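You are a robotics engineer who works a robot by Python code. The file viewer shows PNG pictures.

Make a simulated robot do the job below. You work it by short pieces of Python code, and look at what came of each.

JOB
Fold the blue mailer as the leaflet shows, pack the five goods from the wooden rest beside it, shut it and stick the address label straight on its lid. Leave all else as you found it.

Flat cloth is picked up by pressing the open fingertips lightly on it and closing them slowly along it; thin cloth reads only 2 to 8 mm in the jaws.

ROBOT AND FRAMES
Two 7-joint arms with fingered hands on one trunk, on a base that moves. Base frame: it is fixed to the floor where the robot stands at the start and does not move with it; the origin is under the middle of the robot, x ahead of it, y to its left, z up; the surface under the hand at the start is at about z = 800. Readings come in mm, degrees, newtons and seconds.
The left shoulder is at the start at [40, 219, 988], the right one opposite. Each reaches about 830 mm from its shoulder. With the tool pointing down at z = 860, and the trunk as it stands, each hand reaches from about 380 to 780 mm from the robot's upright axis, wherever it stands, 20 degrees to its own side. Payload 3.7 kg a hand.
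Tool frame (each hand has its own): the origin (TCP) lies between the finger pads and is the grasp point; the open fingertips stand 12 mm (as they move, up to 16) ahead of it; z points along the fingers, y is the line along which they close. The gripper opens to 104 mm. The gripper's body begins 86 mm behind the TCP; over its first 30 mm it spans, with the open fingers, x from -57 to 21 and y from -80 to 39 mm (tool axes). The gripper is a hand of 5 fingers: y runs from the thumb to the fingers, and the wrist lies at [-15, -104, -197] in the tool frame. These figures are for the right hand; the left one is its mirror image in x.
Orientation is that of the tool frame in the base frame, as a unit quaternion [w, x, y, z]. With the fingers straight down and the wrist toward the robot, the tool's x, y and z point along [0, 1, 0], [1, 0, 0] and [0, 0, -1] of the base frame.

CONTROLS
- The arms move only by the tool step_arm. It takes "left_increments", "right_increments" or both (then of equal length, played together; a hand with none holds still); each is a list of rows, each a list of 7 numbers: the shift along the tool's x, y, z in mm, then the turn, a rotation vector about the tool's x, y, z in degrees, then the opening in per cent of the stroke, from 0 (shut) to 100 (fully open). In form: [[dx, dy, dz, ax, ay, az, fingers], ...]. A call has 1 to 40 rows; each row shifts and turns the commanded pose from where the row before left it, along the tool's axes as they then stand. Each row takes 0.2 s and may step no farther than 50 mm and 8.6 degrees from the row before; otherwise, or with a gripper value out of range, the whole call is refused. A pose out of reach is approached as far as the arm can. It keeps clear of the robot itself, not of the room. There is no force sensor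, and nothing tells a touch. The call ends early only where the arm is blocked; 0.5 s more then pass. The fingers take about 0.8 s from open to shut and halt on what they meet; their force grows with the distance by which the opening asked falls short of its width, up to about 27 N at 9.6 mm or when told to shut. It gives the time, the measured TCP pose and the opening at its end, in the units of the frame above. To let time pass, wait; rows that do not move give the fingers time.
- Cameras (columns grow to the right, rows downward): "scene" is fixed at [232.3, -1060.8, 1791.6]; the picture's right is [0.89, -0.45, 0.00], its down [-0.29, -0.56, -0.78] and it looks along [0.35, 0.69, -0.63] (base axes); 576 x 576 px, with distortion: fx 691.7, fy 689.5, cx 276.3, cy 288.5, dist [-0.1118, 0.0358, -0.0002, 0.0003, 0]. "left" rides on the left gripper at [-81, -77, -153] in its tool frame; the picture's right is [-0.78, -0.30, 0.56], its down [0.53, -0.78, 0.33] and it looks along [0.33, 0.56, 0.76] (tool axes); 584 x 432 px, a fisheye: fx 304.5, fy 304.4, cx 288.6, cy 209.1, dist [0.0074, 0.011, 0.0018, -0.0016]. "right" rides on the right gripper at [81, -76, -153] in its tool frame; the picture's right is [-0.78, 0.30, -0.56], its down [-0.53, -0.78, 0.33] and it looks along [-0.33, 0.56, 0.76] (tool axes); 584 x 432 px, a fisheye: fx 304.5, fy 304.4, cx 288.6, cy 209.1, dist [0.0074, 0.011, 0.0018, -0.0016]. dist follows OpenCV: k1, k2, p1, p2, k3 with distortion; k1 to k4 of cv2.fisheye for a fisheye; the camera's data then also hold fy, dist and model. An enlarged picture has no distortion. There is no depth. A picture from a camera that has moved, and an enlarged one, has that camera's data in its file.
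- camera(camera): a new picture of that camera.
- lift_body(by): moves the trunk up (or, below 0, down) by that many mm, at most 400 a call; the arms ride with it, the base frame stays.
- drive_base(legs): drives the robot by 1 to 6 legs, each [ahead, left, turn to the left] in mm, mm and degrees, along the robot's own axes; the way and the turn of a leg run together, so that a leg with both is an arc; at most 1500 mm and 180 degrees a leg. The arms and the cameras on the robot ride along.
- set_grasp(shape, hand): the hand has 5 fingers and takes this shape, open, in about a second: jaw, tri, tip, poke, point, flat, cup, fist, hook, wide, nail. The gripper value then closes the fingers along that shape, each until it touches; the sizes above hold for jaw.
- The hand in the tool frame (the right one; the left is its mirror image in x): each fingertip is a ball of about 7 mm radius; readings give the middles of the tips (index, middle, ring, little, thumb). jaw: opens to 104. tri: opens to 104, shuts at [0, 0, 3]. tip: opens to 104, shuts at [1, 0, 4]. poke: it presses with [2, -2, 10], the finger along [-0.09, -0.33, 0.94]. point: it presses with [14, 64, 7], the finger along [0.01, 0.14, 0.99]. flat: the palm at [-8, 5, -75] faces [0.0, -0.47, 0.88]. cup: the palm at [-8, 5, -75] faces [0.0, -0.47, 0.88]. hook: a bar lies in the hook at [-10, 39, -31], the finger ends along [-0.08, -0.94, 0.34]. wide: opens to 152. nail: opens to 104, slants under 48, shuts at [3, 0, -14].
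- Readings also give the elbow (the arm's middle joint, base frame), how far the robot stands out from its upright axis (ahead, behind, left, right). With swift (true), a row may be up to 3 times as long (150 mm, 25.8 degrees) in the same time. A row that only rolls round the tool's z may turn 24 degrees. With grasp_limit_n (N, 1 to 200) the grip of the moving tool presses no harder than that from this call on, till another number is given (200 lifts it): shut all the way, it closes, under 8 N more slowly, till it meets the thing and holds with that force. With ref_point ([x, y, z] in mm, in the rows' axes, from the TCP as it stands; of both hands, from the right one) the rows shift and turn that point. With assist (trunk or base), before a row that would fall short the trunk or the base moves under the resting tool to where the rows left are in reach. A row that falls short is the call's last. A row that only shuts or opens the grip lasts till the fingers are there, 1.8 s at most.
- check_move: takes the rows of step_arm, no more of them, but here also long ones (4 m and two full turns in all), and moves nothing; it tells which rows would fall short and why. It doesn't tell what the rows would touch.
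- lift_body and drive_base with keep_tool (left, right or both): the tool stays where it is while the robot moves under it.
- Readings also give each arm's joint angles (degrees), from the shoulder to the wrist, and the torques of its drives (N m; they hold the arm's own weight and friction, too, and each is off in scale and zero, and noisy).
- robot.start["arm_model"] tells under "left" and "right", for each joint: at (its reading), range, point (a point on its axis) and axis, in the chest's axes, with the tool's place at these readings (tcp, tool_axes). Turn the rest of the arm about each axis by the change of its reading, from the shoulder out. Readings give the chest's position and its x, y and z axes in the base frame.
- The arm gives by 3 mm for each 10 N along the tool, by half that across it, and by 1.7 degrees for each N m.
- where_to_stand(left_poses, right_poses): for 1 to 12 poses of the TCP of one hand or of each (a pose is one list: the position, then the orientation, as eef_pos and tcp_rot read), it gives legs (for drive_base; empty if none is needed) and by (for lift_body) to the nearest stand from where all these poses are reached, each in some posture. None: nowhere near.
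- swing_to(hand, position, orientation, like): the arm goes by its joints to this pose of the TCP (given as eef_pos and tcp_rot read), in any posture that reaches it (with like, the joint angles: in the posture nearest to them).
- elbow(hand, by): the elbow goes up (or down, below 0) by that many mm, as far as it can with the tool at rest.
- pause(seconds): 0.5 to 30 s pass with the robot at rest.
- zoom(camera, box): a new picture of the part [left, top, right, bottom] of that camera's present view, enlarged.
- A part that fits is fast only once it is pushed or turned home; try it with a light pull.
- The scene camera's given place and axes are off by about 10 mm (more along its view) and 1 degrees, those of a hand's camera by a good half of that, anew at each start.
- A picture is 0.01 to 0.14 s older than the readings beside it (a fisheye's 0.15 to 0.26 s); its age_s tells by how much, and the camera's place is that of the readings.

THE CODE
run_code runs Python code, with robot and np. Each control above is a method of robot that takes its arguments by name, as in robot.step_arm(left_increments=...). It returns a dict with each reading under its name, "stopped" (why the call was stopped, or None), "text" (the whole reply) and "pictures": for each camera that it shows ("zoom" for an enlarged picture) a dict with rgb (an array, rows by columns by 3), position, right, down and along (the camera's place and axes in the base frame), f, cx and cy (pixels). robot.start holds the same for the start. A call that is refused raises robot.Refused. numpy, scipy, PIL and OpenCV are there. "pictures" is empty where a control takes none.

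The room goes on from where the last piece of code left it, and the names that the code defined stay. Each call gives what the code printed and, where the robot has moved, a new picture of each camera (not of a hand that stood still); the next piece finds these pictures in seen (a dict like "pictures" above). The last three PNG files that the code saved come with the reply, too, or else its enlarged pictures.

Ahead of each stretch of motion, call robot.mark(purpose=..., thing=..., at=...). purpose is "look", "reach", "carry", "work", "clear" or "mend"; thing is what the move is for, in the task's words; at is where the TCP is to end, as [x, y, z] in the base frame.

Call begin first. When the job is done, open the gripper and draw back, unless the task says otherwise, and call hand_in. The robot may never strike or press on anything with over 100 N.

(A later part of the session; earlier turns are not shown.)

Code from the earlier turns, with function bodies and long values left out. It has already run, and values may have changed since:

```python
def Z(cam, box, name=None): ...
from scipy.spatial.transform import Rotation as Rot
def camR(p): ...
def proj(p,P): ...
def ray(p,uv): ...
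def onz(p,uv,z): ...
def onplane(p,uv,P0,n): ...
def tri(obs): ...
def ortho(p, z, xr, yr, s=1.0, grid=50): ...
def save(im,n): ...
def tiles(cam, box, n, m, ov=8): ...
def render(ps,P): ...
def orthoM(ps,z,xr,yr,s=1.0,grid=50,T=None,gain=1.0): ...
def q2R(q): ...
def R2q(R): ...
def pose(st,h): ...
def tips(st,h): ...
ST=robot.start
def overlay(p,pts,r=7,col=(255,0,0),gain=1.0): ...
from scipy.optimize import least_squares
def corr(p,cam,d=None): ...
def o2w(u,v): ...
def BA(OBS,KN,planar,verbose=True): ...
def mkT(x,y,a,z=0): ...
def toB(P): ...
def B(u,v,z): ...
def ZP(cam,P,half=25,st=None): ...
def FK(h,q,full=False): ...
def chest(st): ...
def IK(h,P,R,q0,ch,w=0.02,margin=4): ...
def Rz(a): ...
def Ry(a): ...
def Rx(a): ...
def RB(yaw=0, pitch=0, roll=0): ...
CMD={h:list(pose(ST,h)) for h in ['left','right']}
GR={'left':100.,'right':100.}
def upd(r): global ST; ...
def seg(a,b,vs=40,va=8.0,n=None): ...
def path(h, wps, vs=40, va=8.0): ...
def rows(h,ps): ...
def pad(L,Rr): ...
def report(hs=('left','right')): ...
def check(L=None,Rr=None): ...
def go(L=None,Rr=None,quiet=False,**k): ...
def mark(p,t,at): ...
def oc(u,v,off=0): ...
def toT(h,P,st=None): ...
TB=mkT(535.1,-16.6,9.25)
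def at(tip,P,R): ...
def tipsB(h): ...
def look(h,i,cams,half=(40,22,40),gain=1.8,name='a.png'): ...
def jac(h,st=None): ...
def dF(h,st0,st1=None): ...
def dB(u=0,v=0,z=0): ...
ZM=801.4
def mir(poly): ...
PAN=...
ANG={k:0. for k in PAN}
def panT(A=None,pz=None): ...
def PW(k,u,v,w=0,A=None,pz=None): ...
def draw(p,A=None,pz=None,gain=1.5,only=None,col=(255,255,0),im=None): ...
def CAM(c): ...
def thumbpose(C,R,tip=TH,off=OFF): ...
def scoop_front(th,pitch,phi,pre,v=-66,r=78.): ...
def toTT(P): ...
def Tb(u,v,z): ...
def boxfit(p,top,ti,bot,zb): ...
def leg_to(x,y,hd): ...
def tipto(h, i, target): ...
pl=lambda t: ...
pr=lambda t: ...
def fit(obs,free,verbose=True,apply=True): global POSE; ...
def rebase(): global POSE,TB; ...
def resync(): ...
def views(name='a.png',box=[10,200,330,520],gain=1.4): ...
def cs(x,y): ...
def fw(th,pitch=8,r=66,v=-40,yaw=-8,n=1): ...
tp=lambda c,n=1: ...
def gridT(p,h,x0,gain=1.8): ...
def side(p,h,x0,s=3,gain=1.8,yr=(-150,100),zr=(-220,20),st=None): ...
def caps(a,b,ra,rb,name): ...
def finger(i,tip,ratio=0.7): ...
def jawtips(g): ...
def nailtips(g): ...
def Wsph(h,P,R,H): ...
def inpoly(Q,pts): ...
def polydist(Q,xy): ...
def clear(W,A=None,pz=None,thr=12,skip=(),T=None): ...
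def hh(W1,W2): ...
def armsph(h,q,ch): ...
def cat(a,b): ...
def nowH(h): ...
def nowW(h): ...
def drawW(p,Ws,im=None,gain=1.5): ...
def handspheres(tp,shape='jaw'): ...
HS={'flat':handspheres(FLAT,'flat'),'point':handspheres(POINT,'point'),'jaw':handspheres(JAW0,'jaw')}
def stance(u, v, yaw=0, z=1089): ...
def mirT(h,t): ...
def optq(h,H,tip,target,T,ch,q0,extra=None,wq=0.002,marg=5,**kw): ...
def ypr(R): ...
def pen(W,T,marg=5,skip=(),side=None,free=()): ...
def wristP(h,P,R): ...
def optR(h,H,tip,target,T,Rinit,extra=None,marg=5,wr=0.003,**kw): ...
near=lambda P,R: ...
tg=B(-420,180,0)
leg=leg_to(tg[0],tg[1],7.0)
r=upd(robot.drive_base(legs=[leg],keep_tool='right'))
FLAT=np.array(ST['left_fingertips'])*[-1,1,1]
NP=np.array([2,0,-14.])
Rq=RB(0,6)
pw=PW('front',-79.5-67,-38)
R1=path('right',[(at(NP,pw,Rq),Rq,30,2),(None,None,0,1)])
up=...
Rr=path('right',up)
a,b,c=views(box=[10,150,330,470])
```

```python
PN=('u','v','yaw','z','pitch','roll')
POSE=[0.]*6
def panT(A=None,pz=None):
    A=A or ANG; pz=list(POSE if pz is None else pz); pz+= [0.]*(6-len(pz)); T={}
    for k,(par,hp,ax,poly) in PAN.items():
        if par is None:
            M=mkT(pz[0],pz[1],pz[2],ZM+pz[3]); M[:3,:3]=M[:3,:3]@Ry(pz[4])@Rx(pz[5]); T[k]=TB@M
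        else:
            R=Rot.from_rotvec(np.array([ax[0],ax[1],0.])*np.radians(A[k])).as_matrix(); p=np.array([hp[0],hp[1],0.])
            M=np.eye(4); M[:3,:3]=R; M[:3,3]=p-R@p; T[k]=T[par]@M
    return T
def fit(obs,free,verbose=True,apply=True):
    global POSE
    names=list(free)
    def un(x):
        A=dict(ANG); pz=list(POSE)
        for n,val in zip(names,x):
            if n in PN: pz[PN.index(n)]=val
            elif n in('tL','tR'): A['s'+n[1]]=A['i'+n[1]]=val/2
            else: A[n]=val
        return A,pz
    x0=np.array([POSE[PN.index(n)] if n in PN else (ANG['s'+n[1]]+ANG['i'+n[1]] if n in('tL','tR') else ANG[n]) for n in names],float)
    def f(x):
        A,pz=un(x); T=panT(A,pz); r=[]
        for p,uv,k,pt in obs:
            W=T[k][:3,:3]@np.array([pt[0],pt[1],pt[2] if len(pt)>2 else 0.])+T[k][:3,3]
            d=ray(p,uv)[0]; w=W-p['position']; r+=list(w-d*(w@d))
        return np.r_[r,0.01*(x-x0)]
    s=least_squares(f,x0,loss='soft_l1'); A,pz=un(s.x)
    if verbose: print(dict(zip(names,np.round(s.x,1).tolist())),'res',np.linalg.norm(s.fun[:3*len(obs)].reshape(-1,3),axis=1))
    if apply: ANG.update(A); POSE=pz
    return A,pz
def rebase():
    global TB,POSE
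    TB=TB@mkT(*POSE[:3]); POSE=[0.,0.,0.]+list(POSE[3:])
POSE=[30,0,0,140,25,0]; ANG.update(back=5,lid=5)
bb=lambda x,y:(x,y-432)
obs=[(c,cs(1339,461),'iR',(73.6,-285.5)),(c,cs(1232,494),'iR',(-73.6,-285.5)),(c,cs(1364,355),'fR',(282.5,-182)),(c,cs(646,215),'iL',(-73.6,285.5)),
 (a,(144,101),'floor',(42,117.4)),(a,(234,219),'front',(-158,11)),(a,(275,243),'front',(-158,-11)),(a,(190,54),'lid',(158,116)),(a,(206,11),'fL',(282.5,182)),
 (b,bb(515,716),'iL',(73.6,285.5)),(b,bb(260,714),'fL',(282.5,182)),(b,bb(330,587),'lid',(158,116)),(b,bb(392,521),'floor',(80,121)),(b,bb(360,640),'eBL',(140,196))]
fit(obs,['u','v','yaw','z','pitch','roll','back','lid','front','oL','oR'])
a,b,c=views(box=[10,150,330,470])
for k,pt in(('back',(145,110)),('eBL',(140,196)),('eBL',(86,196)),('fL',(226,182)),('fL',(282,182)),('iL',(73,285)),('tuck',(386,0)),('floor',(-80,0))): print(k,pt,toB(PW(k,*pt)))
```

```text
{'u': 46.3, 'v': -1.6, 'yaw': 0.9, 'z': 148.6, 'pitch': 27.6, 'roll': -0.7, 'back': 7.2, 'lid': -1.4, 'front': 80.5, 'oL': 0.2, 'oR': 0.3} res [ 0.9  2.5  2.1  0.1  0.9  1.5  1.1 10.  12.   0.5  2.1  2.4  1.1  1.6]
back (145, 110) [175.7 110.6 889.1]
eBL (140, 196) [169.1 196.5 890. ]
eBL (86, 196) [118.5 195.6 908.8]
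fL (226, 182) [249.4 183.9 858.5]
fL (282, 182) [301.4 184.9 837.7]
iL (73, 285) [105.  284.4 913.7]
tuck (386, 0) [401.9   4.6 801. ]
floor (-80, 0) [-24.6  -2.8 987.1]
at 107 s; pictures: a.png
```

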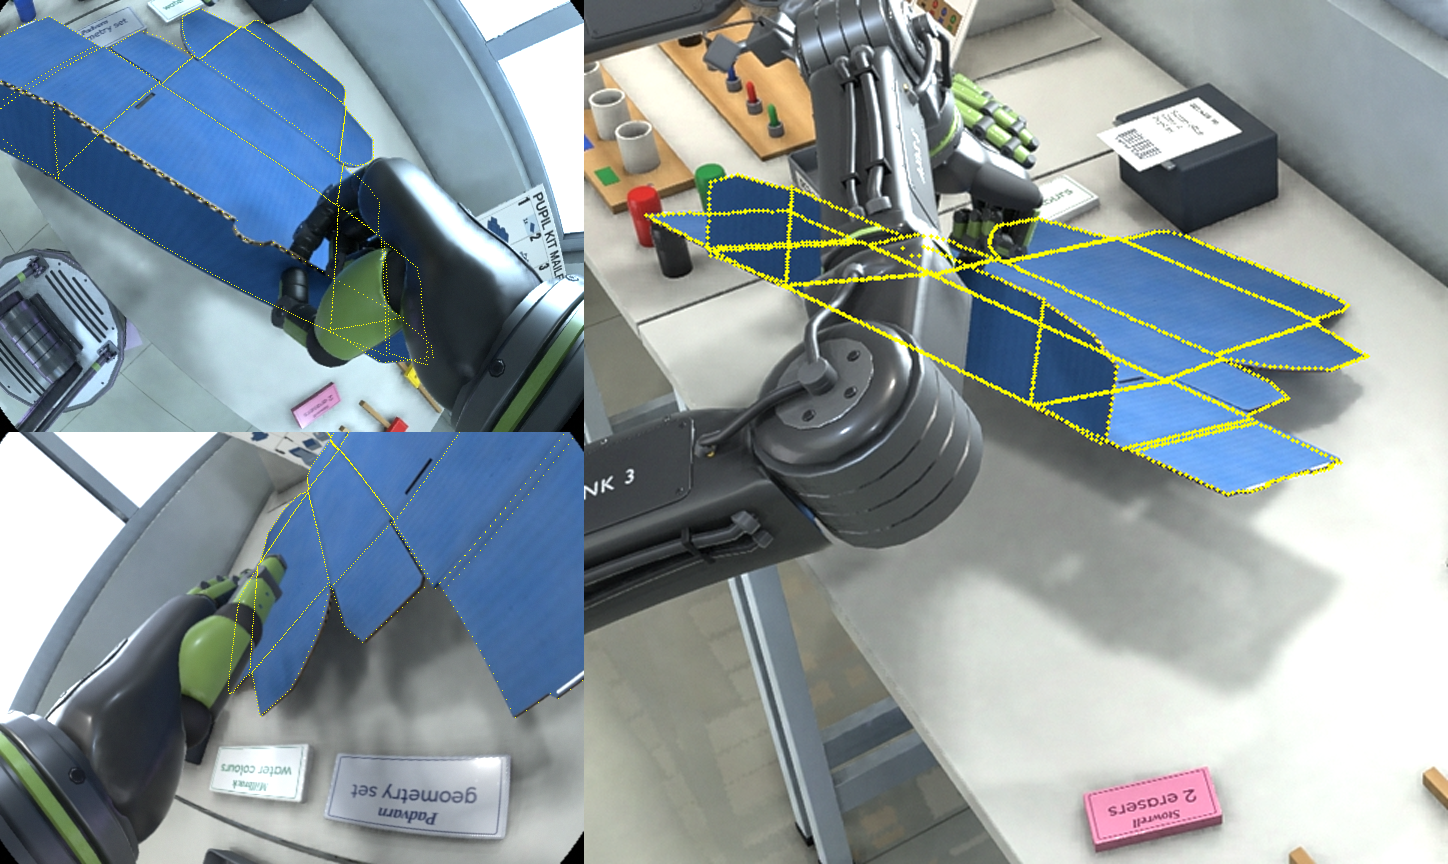

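```python
def audit(h,ps,H,A=None,pz=None,thr=10,skip=(),every=1,arm=True):
    q=np.array(ST[h+'_joint angles']); ch=chest(ST)
    for i,(P,R,g) in enumerate(ps):
        q,e=IK(h,P,R,q,ch)
        if i%every and i<len(ps)-1: continue
        Hh=H(g) if callable(H) else H; W=Wsph(h,P,R,Hh)
        if arm: W=cat(W,armsph(h,q,ch))
        Ai=A[i] if isinstance(A,list) else A
        print(i,'ik',round(e),np.round(q).astype(int).tolist(),clear(W,Ai,pz,thr,skip))
FI=mirT('left',FLAT[0])
Rl=RB(-100,23,12)
lp=lambda c,R,n=None:(at(FI,B(*c),R),R,100)+((n,) if n else ())
L=path('left',[lp((175,215,915),RB(-90,19,4),3),lp((150,215,868),Rl,2),lp((143,170,852),Rl,2),lp((140,105,846),Rl,3)])
audit('left',L,HS['flat'],thr=20)
A=dict(ANG,back=49,lid=0,eBL=20); print(clear(Wsph('left',*L[-1][:2],HS['flat']),A,[10,0,0],thr=15))
check(L,None)
```

```text
0 ik 0 [67, 56, -60, 73, 118, -62, -60] []
1 ik 0 [63, 59, -58, 73, 122, -64, -68] []
2 ik 0 [59, 61, -57, 73, 126, -66, -76] []
3 ik 0 [56, 59, -55, 70, 129, -67, -87] [('eBL', 'middleT', 9.5)]
4 ik 0 [52, 57, -54, 66, 131, -70, -98] [('eBL', 'middleT', 4.5)]
5 ik 0 [52, 55, -54, 67, 130, -67, -96] [('eBL', 'middle2', 4.8)]
6 ik 0 [52, 53, -55, 69, 129, -64, -95] [('eBL', 'middle1', 5.8), ('fL', 'littleT', 14.0)]
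7 ik 0 [53, 51, -56, 69, 127, -62, -93] [('back', 'ringT', 19.0), ('eBL', 'middle1', 1.1), ('fL', 'littleT', 0.6)]
8 ik 0 [53, 49, -57, 70, 126, -60, -91] [('back', 'ring3', 12.5), ('eBL', 'middle1', -3.5), ('lid', 'ring3', 15.2), ('fL', 'little2', -5.8)]
9 ik 0 [54, 46, -58, 70, 124, -58, -90] [('back', 'ring2', 8.1), ('eBL', 'palm', -8.0), ('lid', 'little3', 3.8), ('fL', 'little2', -8.8)]
[('back', 'index2', -2.0), ('eBL', 'thumbT', -7.2), ('lid', 'index3', 2.6), ('fL', 'middle1', -1.0)]
every row is in reach
left fingertips at the last pose, as now bent (base frame): [[530.0, 152.0, 846.0], [553.0, 147.0, 856.0], [570.0, 163.0, 861.0], [583.0, 193.0, 864.0], [487.0, 186.0, 851.0]]
at 107 s; pictures: scene
```

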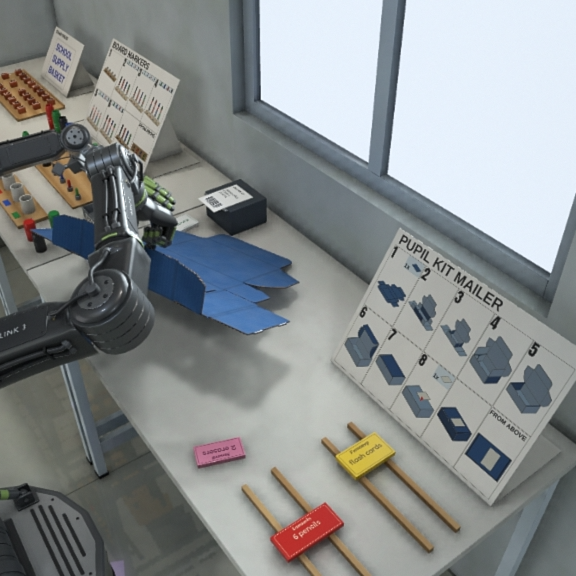

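```python
Rl=RB(-98,24,-3)
L=path('left',[lp((178,228,912),RB(-90,19,0),3),lp((150,228,866),Rl,2),lp((140,180,845),Rl,2),lp((136,105,836),Rl,3)])
audit('left',L,HS['flat'],thr=14)
```

```text
0 ik 0 [67, 56, -60, 71, 119, -64, -60] []
1 ik 0 [63, 58, -58, 70, 124, -67, -68] []
2 ik 0 [60, 60, -57, 68, 128, -71, -76] []
3 ik 0 [57, 58, -56, 64, 131, -74, -82] []
4 ik 0 [55, 54, -56, 58, 133, -78, -88] []
5 ik 0 [54, 53, -57, 61, 132, -75, -87] []
6 ik 0 [53, 51, -57, 62, 131, -72, -86] []
7 ik 0 [53, 49, -58, 63, 130, -69, -84] []
8 ik 0 [54, 47, -59, 64, 129, -67, -83] [('eBL', 'middle1', 12.1)]
9 ik 0 [55, 44, -60, 64, 128, -65, -81] [('eBL', 'palm', 8.1), ('fL', 'little1', 12.5)]
at 107 s; pictures: none, as the robot has not moved
```

```python
mark('reach','blue mailer',L[-1][0]); go(L,None); print(tipsB('left'))
a,b,c=views(box=[10,150,330,470])
```

```text
left B [151.8 178.2 777.4] err [-2.6 -1.6 -2.2] rot [-0.2 -0.   0.2] gap 0.2 q [54, 45, -60, 65, 128, -64, -80]
[[132.6 104.  836. ]
 [154.6  89.2 838.6]
 [175.   95.5 838.2]
 [201.4 117.5 835.3]
 [111.6 151.1 845.1]]
at 110 s; pictures: scene, left, a.png
```

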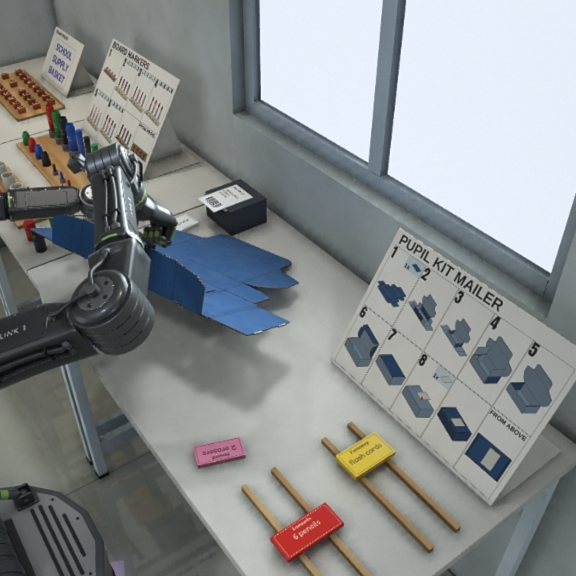

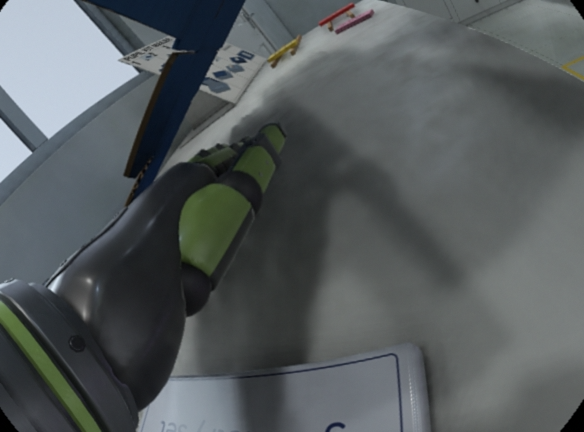

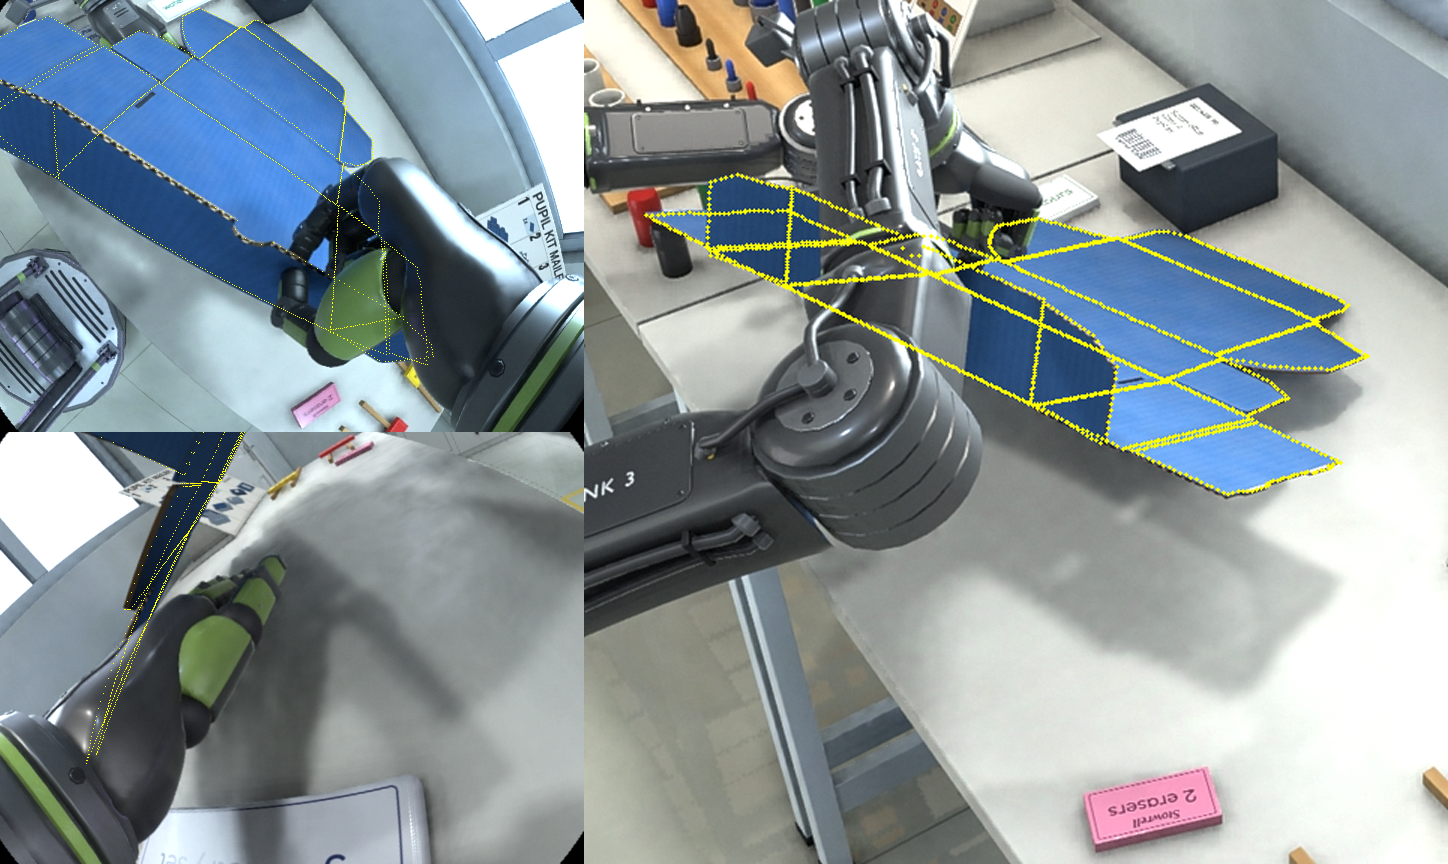

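```python
print(ST['left_fingertips']); FLAT=np.array(ST['left_fingertips'])*[-1,1,1]; HS['flat']=handspheres(FLAT,'flat'); FI=mirT('left',FLAT[0])
dn=[(at(NP,B(u,-38,z),RB(0,p)),RB(0,p),0,n) for u,z,p,n in ((-35,1005,-8,2),(-68,955,-2,2),(-90,905,4,2),(-102,864,8,3))]
Rr=path('right',dn)
Rl=RB(-100,25,14)
L=path('left',[(None,None,None,4),lp((142,105,843),Rl,5)])
audit('left',L[-1:],HS['flat'],thr=20,skip=PAN); check(L,Rr)
mark('work','blue mailer',Rr[-1][0]); go(L,Rr)
POSE=[8,0,0,18,-13,0]; ANG.update(back=8,lid=0,eBL=15,front=74)
a,b,c=views(box=[10,150,330,470])
```

```text
[[-11.9, 93.2, -21.7], [11.7, 105.5, -20.4], [31.1, 97.5, -24.6], [54.3, 73.6, -33.5], [-39.6, 56.4, -46.7]]
0 ik 0 [52, 45, -56, 68, 126, -58, -94] []
every row is in reach
left fingertips at the last pose, as now bent (base frame): [[532.0, 154.0, 843.0], [556.0, 148.0, 853.0], [572.0, 164.0, 858.0], [585.0, 195.0, 861.0], [491.0, 187.0, 843.0]]
right fingertips at the last pose, as now bent (base frame): [[383.0, -81.0, 864.0], [380.0, -98.0, 909.0], [384.0, -114.0, 916.0], [388.0, -125.0, 920.0], [373.0, -88.0, 864.0]]
left B [177.8 173.5 788. ] err [-2.8 -1.1 -0.6] rot [ 0.2 -0.1  0. ] gap 0.2 q [52, 46, -56, 69, 125, -58, -94]
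right B [-98.2 -40.5 851.2] err [ 1.9 -0.5  1.1] rot [ 0.1 -0.4  0.1] gap 0.0 q [90, 49, -106, 142, 31, -72, 86]
at 113 s; pictures: scene, right, left, a.png
```

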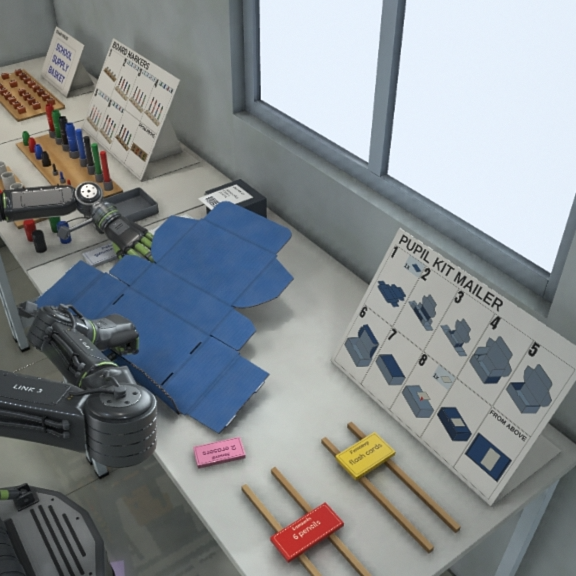

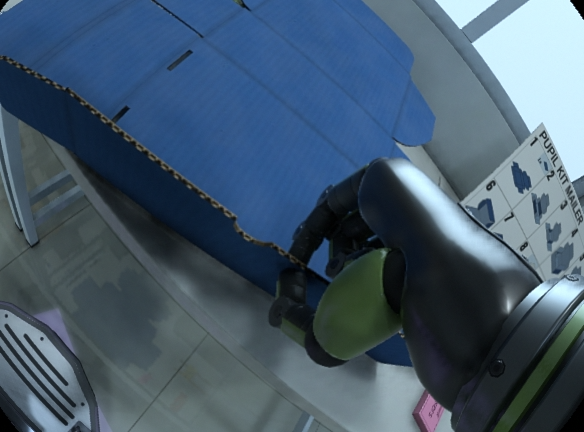

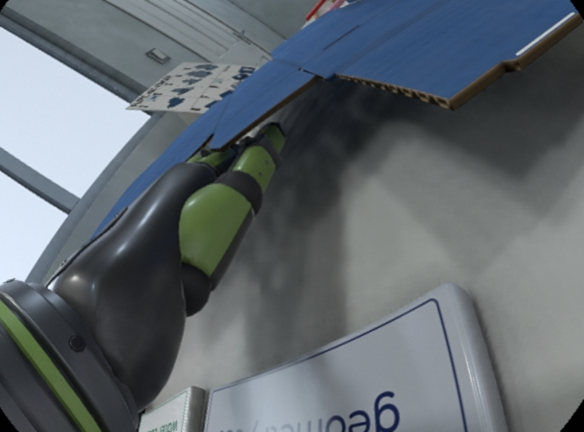

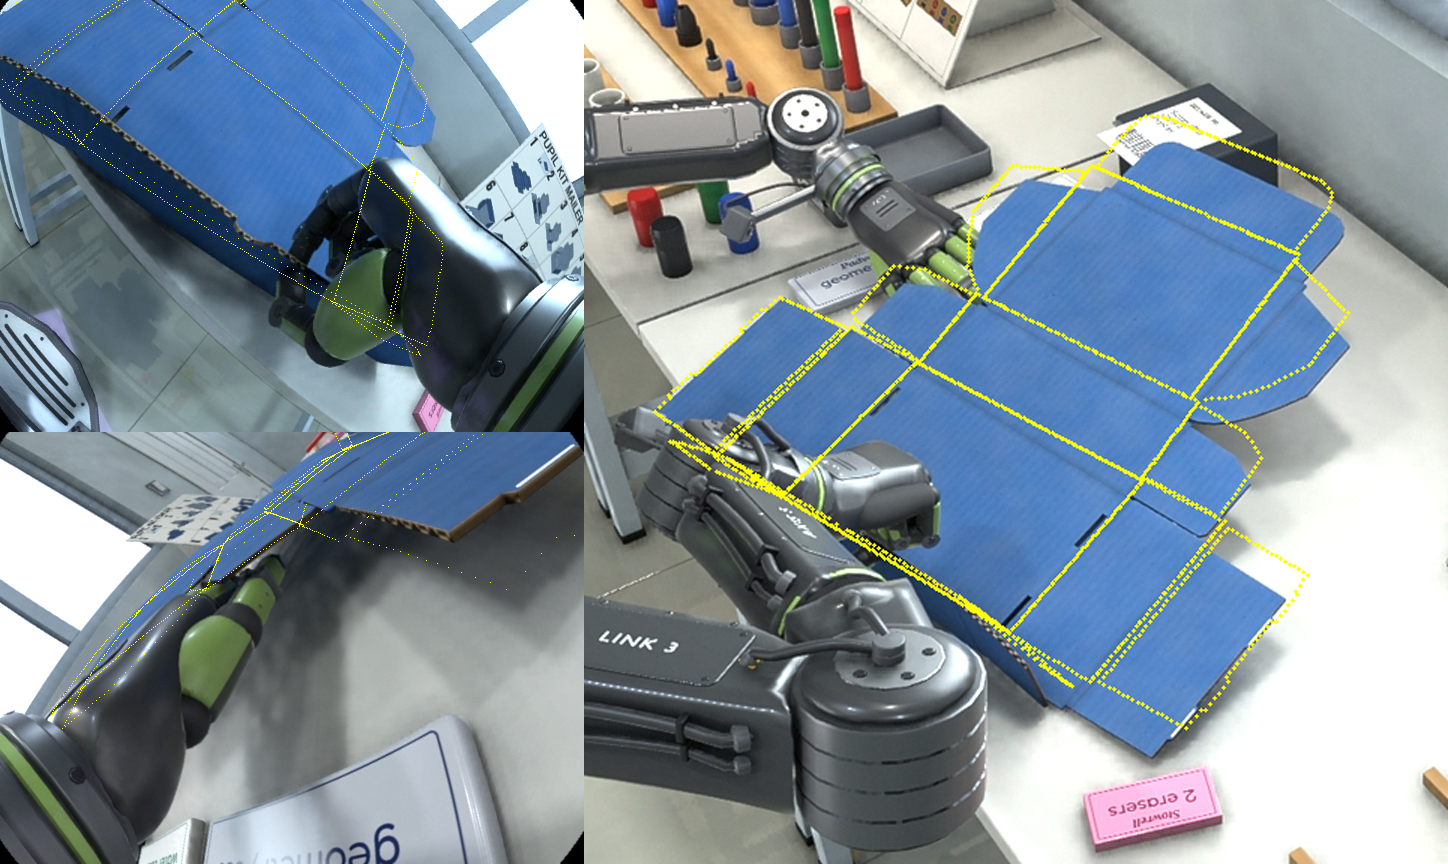

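```python
obs=[(c,cs(1285,599),'iR',(73.6,-285.5)),(c,cs(1148,756),'iR',(-73.6,-285.5)),(c,cs(1349,346),'fR',(282.5,-182)),(c,cs(1022,181),'fL',(282.5,182)),(c,cs(1091,530),'floor',(42,-117.4)),(c,cs(885,402),'floor',(42,117.4)),
 (c,cs(782,300),'iL',(73.6,285.5)),(a,(180,61),'floor',(42,117.4)),(a,(236,217),'front',(-158,11)),(a,(275,244),'front',(-158,-11)),(b,bb(451,531),'iL',(73.6,285.5)),(c,cs(906,285),'eBL',(140,196)),(b,bb(213,580),'eBL',(86,196))]
fit(obs,['u','v','yaw','z','pitch','roll','back','lid','front','oL','oR','eBL'])
a,b,c=views(box=[10,150,330,470])
for k,pt in(('back',(145,110)),('floor',(-80,0)),('floor',(-80,120)),('floor',(-80,-120)),('floor',(80,0))): print(k,pt,toB(PW(k,*pt)))
print(clear(nowW('left')))
```

```text
{'u': -13.3, 'v': -7.7, 'yaw': -3.7, 'z': 23.9, 'pitch': -15.5, 'roll': -0.2, 'back': -14.5, 'lid': 28.9, 'front': 93.0, 'oL': 0.0, 'oR': 3.2, 'eBL': 15.0} res [ 0.6  0.9  3.6  0.9  0.9  0.5  3.5  0.6  1.8  0.2  0.8  4.  50.7]
back (145, 110) [135.7  92.8 847.3]
floor (-80, 0) [-90.2  -2.8 803.9]
floor (-80, 120) [-82.3 117.  803.4]
floor (-80, -120) [ -98.1 -122.5  804.4]
floor (80, 0) [ 63.6 -12.7 846.7]
[('back', 'index3', -3.1), ('eBL', 'index1', -5.4), ('lid', 'middle3', -7.7), ('fL', 'ring2', -9.1)]
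at 113 s; pictures: a.png
```

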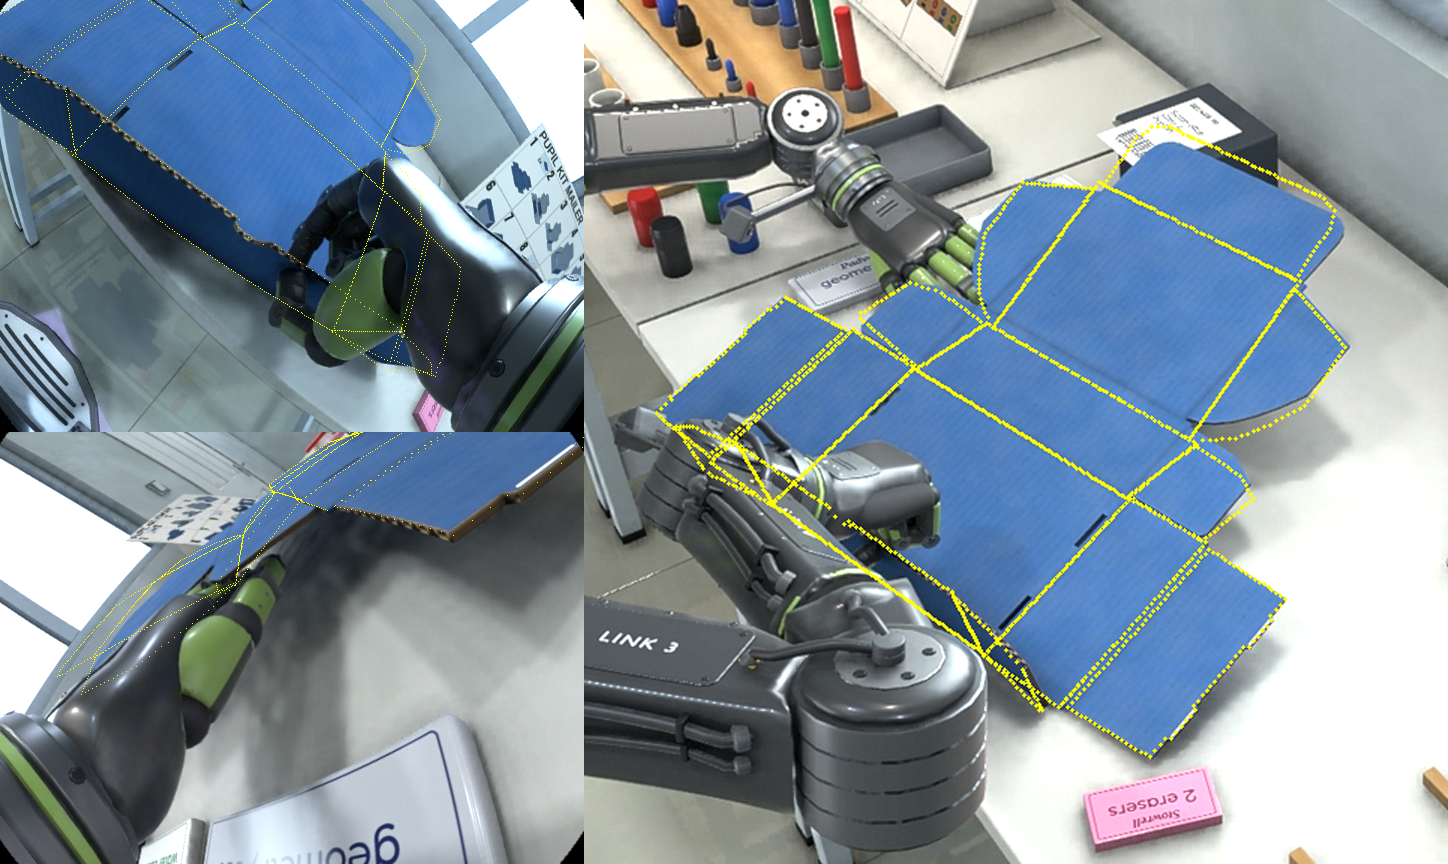

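```python
obs[-1]=(b,bb(213,580),'eBL',(140,196)); ANG.update(back=3,lid=0,eBL=5)
fit(obs,['u','v','yaw','z','pitch','roll','back','lid','front','oL','oR','eBL'])
p0=CMD['right'][0]
Rh=RB(-4,0)
Rr=path('right',[(p0+dB(-6,0,-3),None,50,1),(p0+dB(-14,0,5),None,55,1),(p0+dB(-8,8,48),RB(-2,4),65,2),(B(-20,28,885),Rh,72,3),(B(-18,28,850),Rh,72,1)])
check(None,Rr); mark('reach','blue mailer',B(-18,28,805)); go(None,Rr)
print(ST['right_fingertips'],tipsB('right')[[0,4]])
ANG['front']=74
a,b,c=views(box=[10,150,330,470])
```

```text
{'u': -13.7, 'v': -7.7, 'yaw': -3.6, 'z': 23.7, 'pitch': -15.4, 'roll': -0.1, 'back': -10.1, 'lid': 21.4, 'front': 93.3, 'oL': -0.2, 'oR': 3.5, 'eBL': 11.3} res [0.6 0.9 2.  1.4 1.3 0.2 2.6 0.8 2.2 0.5 1.2 2.1 2.4]
right hand would fall short: row 2 (row 2: joint 4 at its end (1 is at the shoulder); short by 8.0 mm and 0.0 degrees; another posture of the arm reaches the last pose; with assist the robot looks for a place from which the rows are in reach)
right fingertips at the last pose, as now bent (base frame): [[427.0, 18.0, 865.0], [428.0, 3.0, 910.0], [433.0, -12.0, 917.0], [436.0, -24.0, 922.0], [415.0, 12.0, 866.0]]
right B [-107.4  -40.   851.7] err [-89.4 -68.    1.7] rot [-0.1 -8.   3.9] gap 56.7 q [90, 50, -106, 144, 31, -73, 86]
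[[0.5, 35.9, -7.7], [-8.8, -3.5, -48.1], [-25.3, -6.0, -57.4], [-36.8, -6.9, -62.3], [-1.0, -37.3, -7.7]] [[ -72.9  -39.6  864.3]
 [-145.4  -41.   854.2]]
at 114 s; pictures: scene, right, a.png
```

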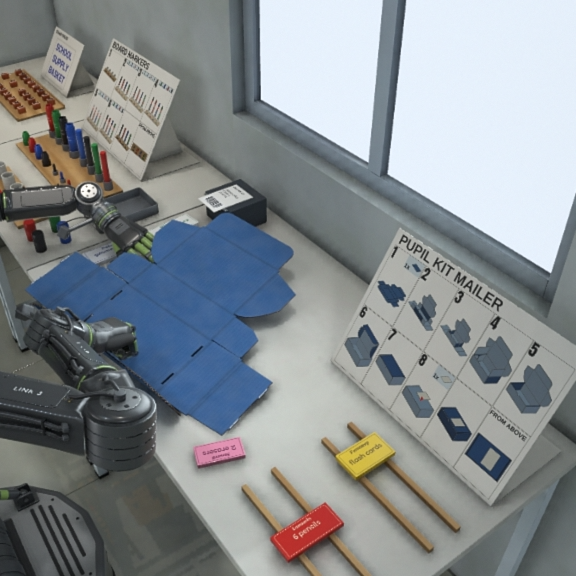

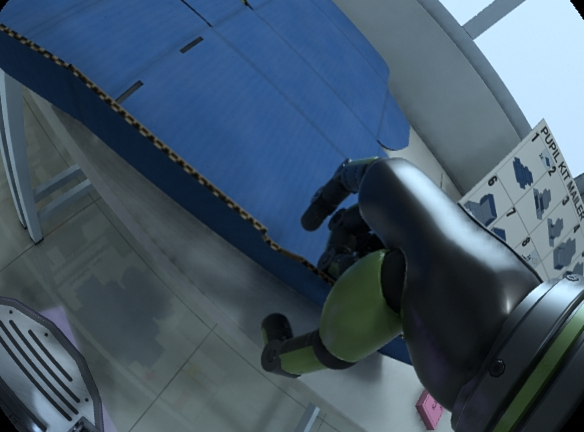

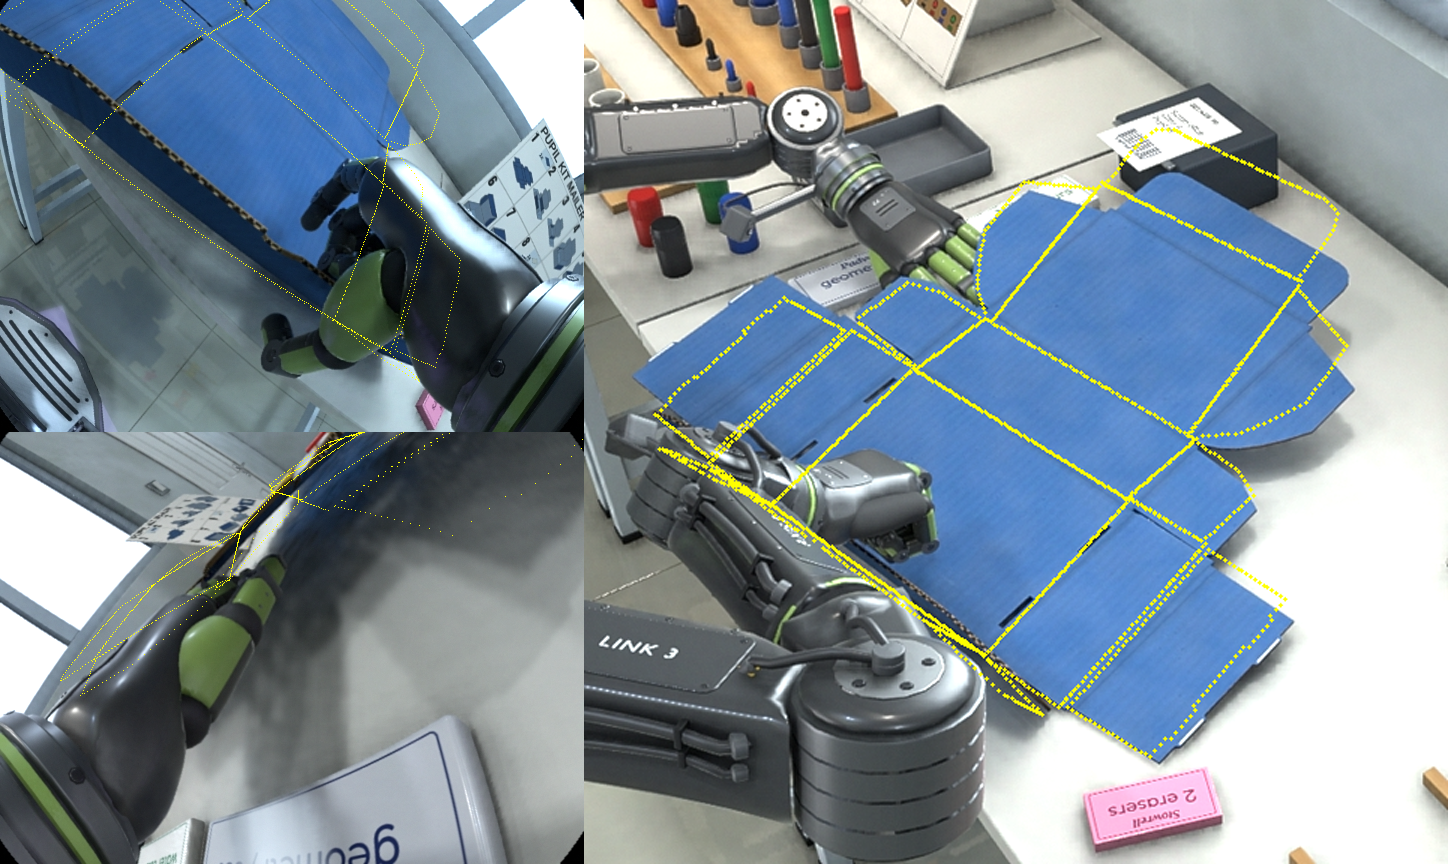

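```python
print(ST['text'][-400:])
def go(L=None,Rr=None,quiet=False,**k):
    if L and Rr: L,Rr=pad(L,Rr)
    n=len(L or Rr)
    kw={}
    if L: kw['left_increments']=rows('left',L)[:40]
    if Rr: kw['right_increments']=rows('right',Rr)[:40]
    t=robot.check_move(**kw)['text']
    if not t.startswith('every row'): print(t); raise RuntimeError('not in reach; nothing moved')
    for i in range(0,n,40):
        kw=dict(k)
        if L: kw['left_increments']=rows('left',L[i:i+40])
        if Rr: kw['right_increments']=rows('right',Rr[i:i+40])
        r=upd(robot.step_arm(**kw))
        for h,X in(('left',L),('right',Rr)):
            if X: e=X[i:i+40][-1]; CMD[h]=[e[0],e[1]]; GR[h]=e[2]
        tail=r['text'].split('chest axes')[1].split('\n',1)[1:] 
        if r['stopped'] or (tail and tail[0].strip()):
            print('NOTE',r['stopped'],tail)
            if r['stopped'] or 'short' in tail[0]:
                for h,X in(('left',L),('right',Rr)):
                    if X: CMD[h]=list(pose(r,h))
                report(); raise RuntimeError('stopped')
    if not quiet: report([h for h,X in(('left',L),('right',Rr)) if X])
    return r
CMD['right']=list(pose(ST,'right')); GR['right']=55
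p0=CMD['right'][0]
Rr=path('right',[(p0+dB(3,2,30),RB(-1,5),60,1),(p0+dB(20,15,60),RB(-2,3),66,1),(B(-22,25,905),Rh,72,3),(B(-18,25,866),Rh,72,1)])
go(None,Rr)
print(ST['right_fingertips'],tipsB('right')[[0,4]])
a,b,c=views(box=[10,150,330,470])
```

```text
row 2: joint 4 at its end (1 is at the shoulder); short by 8.0 mm and 0.0 degrees)
right joints allow a turn about the tool's z of: [0.0, -50.0]
trunk travel left (down, up): [-329.0, 143.0]
robot x, y, heading: [-4.3, -33.2, 7.1]
stands out: [621.0, 385.0, 510.0, 518.0]
chest position: [-2.1, -34.2, 1091.4]
chest axes: [[0.9921, 0.1254, -0.0018], [-0.1254, 0.9921, -0.0004], [0.0017, 0.0007, 1.0]]
right B [-18.4  22.5 864.9] err [-0.4 -2.5 -1.1] rot [-0.2  0.1  0.4] gap 75.2 q [95, 27, -100, 120, 52, -75, 85]
[[0.0, 45.1, 3.8], [-8.6, -3.6, -47.2], [-25.2, -6.6, -56.6], [-35.4, -8.2, -62.3], [0.3, -44.6, 3.0]] [[ 26.6  19.7 861. ]
 [-62.9  25.7 862. ]]
at 116 s; pictures: scene, right, a.png
```

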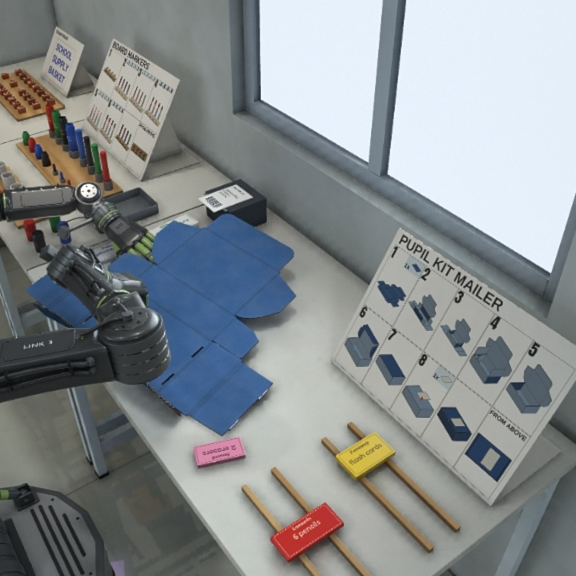

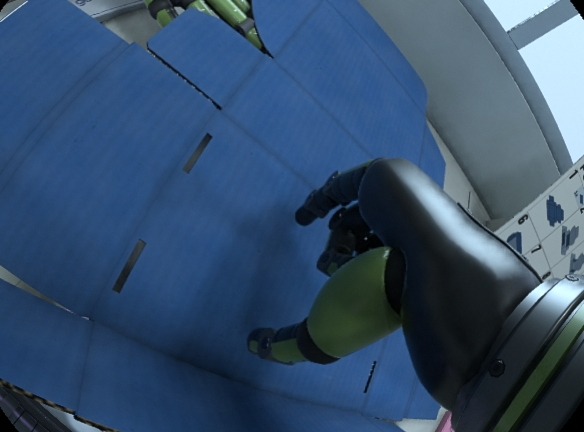

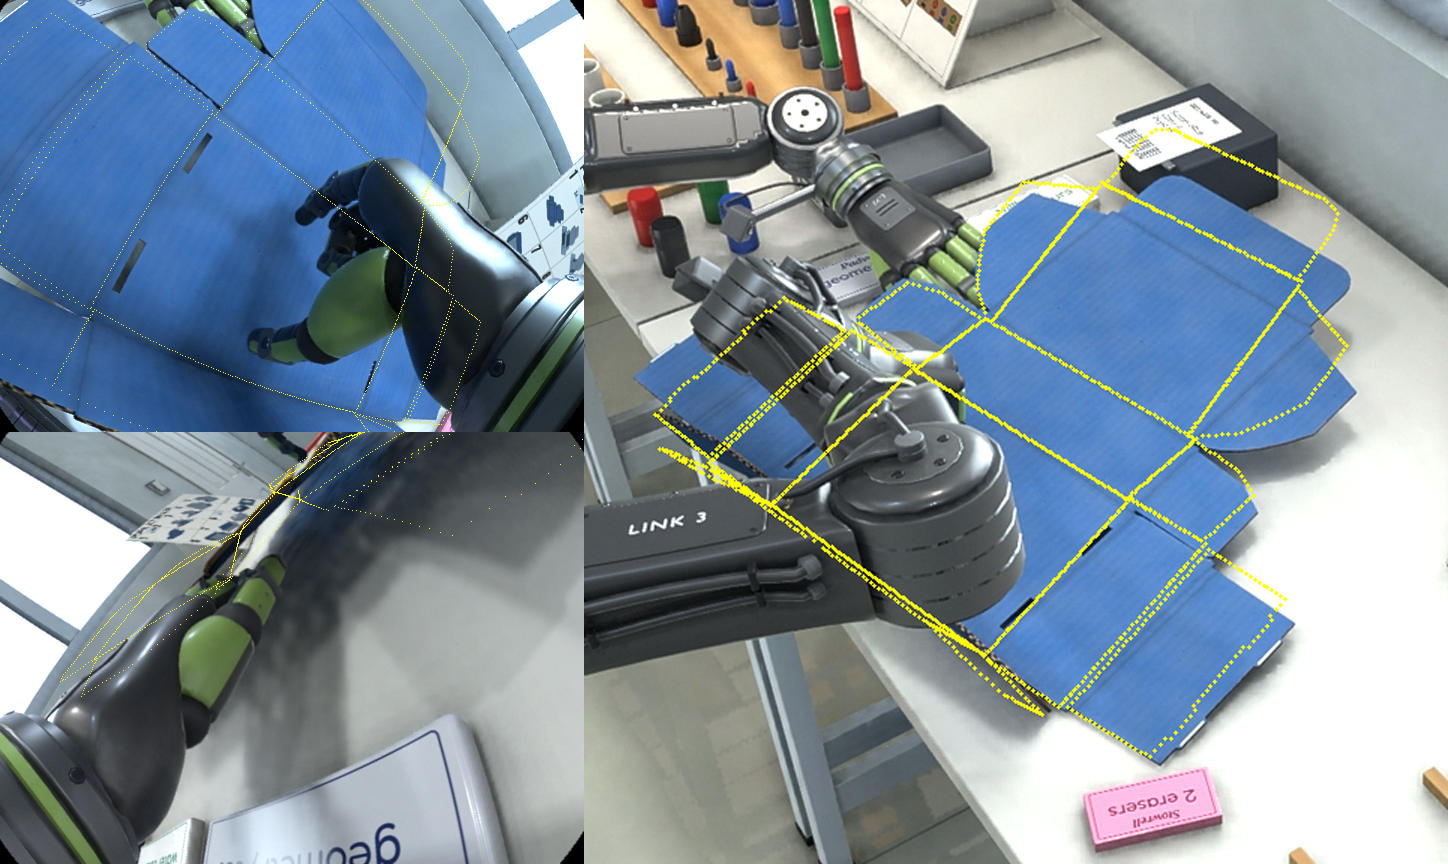

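```python
s0=ST; p0=CMD['right'][0]
Rr=path('right',[(p0+dB(0,0,-18),None,None,1),(p0+dB(2,0,-48),None,None,3),(p0+dB(2,0,-56),None,None,1)])
mark('work','blue mailer',Rr[-1][0]); go(None,Rr); print(tipsB('right')[[0,4]],dF('right',s0),dF('left',s0),tipsB('left'))
POSE=[-10,-7.7,-3.6,0,0,0]; ANG.update(back=38,lid=0,eBL=15,oL=0,oR=0)
a,b,c=views(box=[10,130,340,460])
```

```text
right B [-13.   24.6 815. ] err [ 3.  -0.4  5. ] rot [-0.2 -1.   0.1] gap 77.9 q [89, 26, -104, 118, 43, -73, 88]
[[ 32.3  20.9 811.9]
 [-58.8  27.7 811. ]] [ -1.8   2.8 -13.2] [-1.2 -1.7  6.1] [[140.3 103.  837. ]
 [159.1  88.  846.1]
 [182.4  93.4 849.7]
 [206.4 114.5 858.5]
 [120.3 151.3 838.7]]
at 118 s; pictures: scene, right, a.png
```

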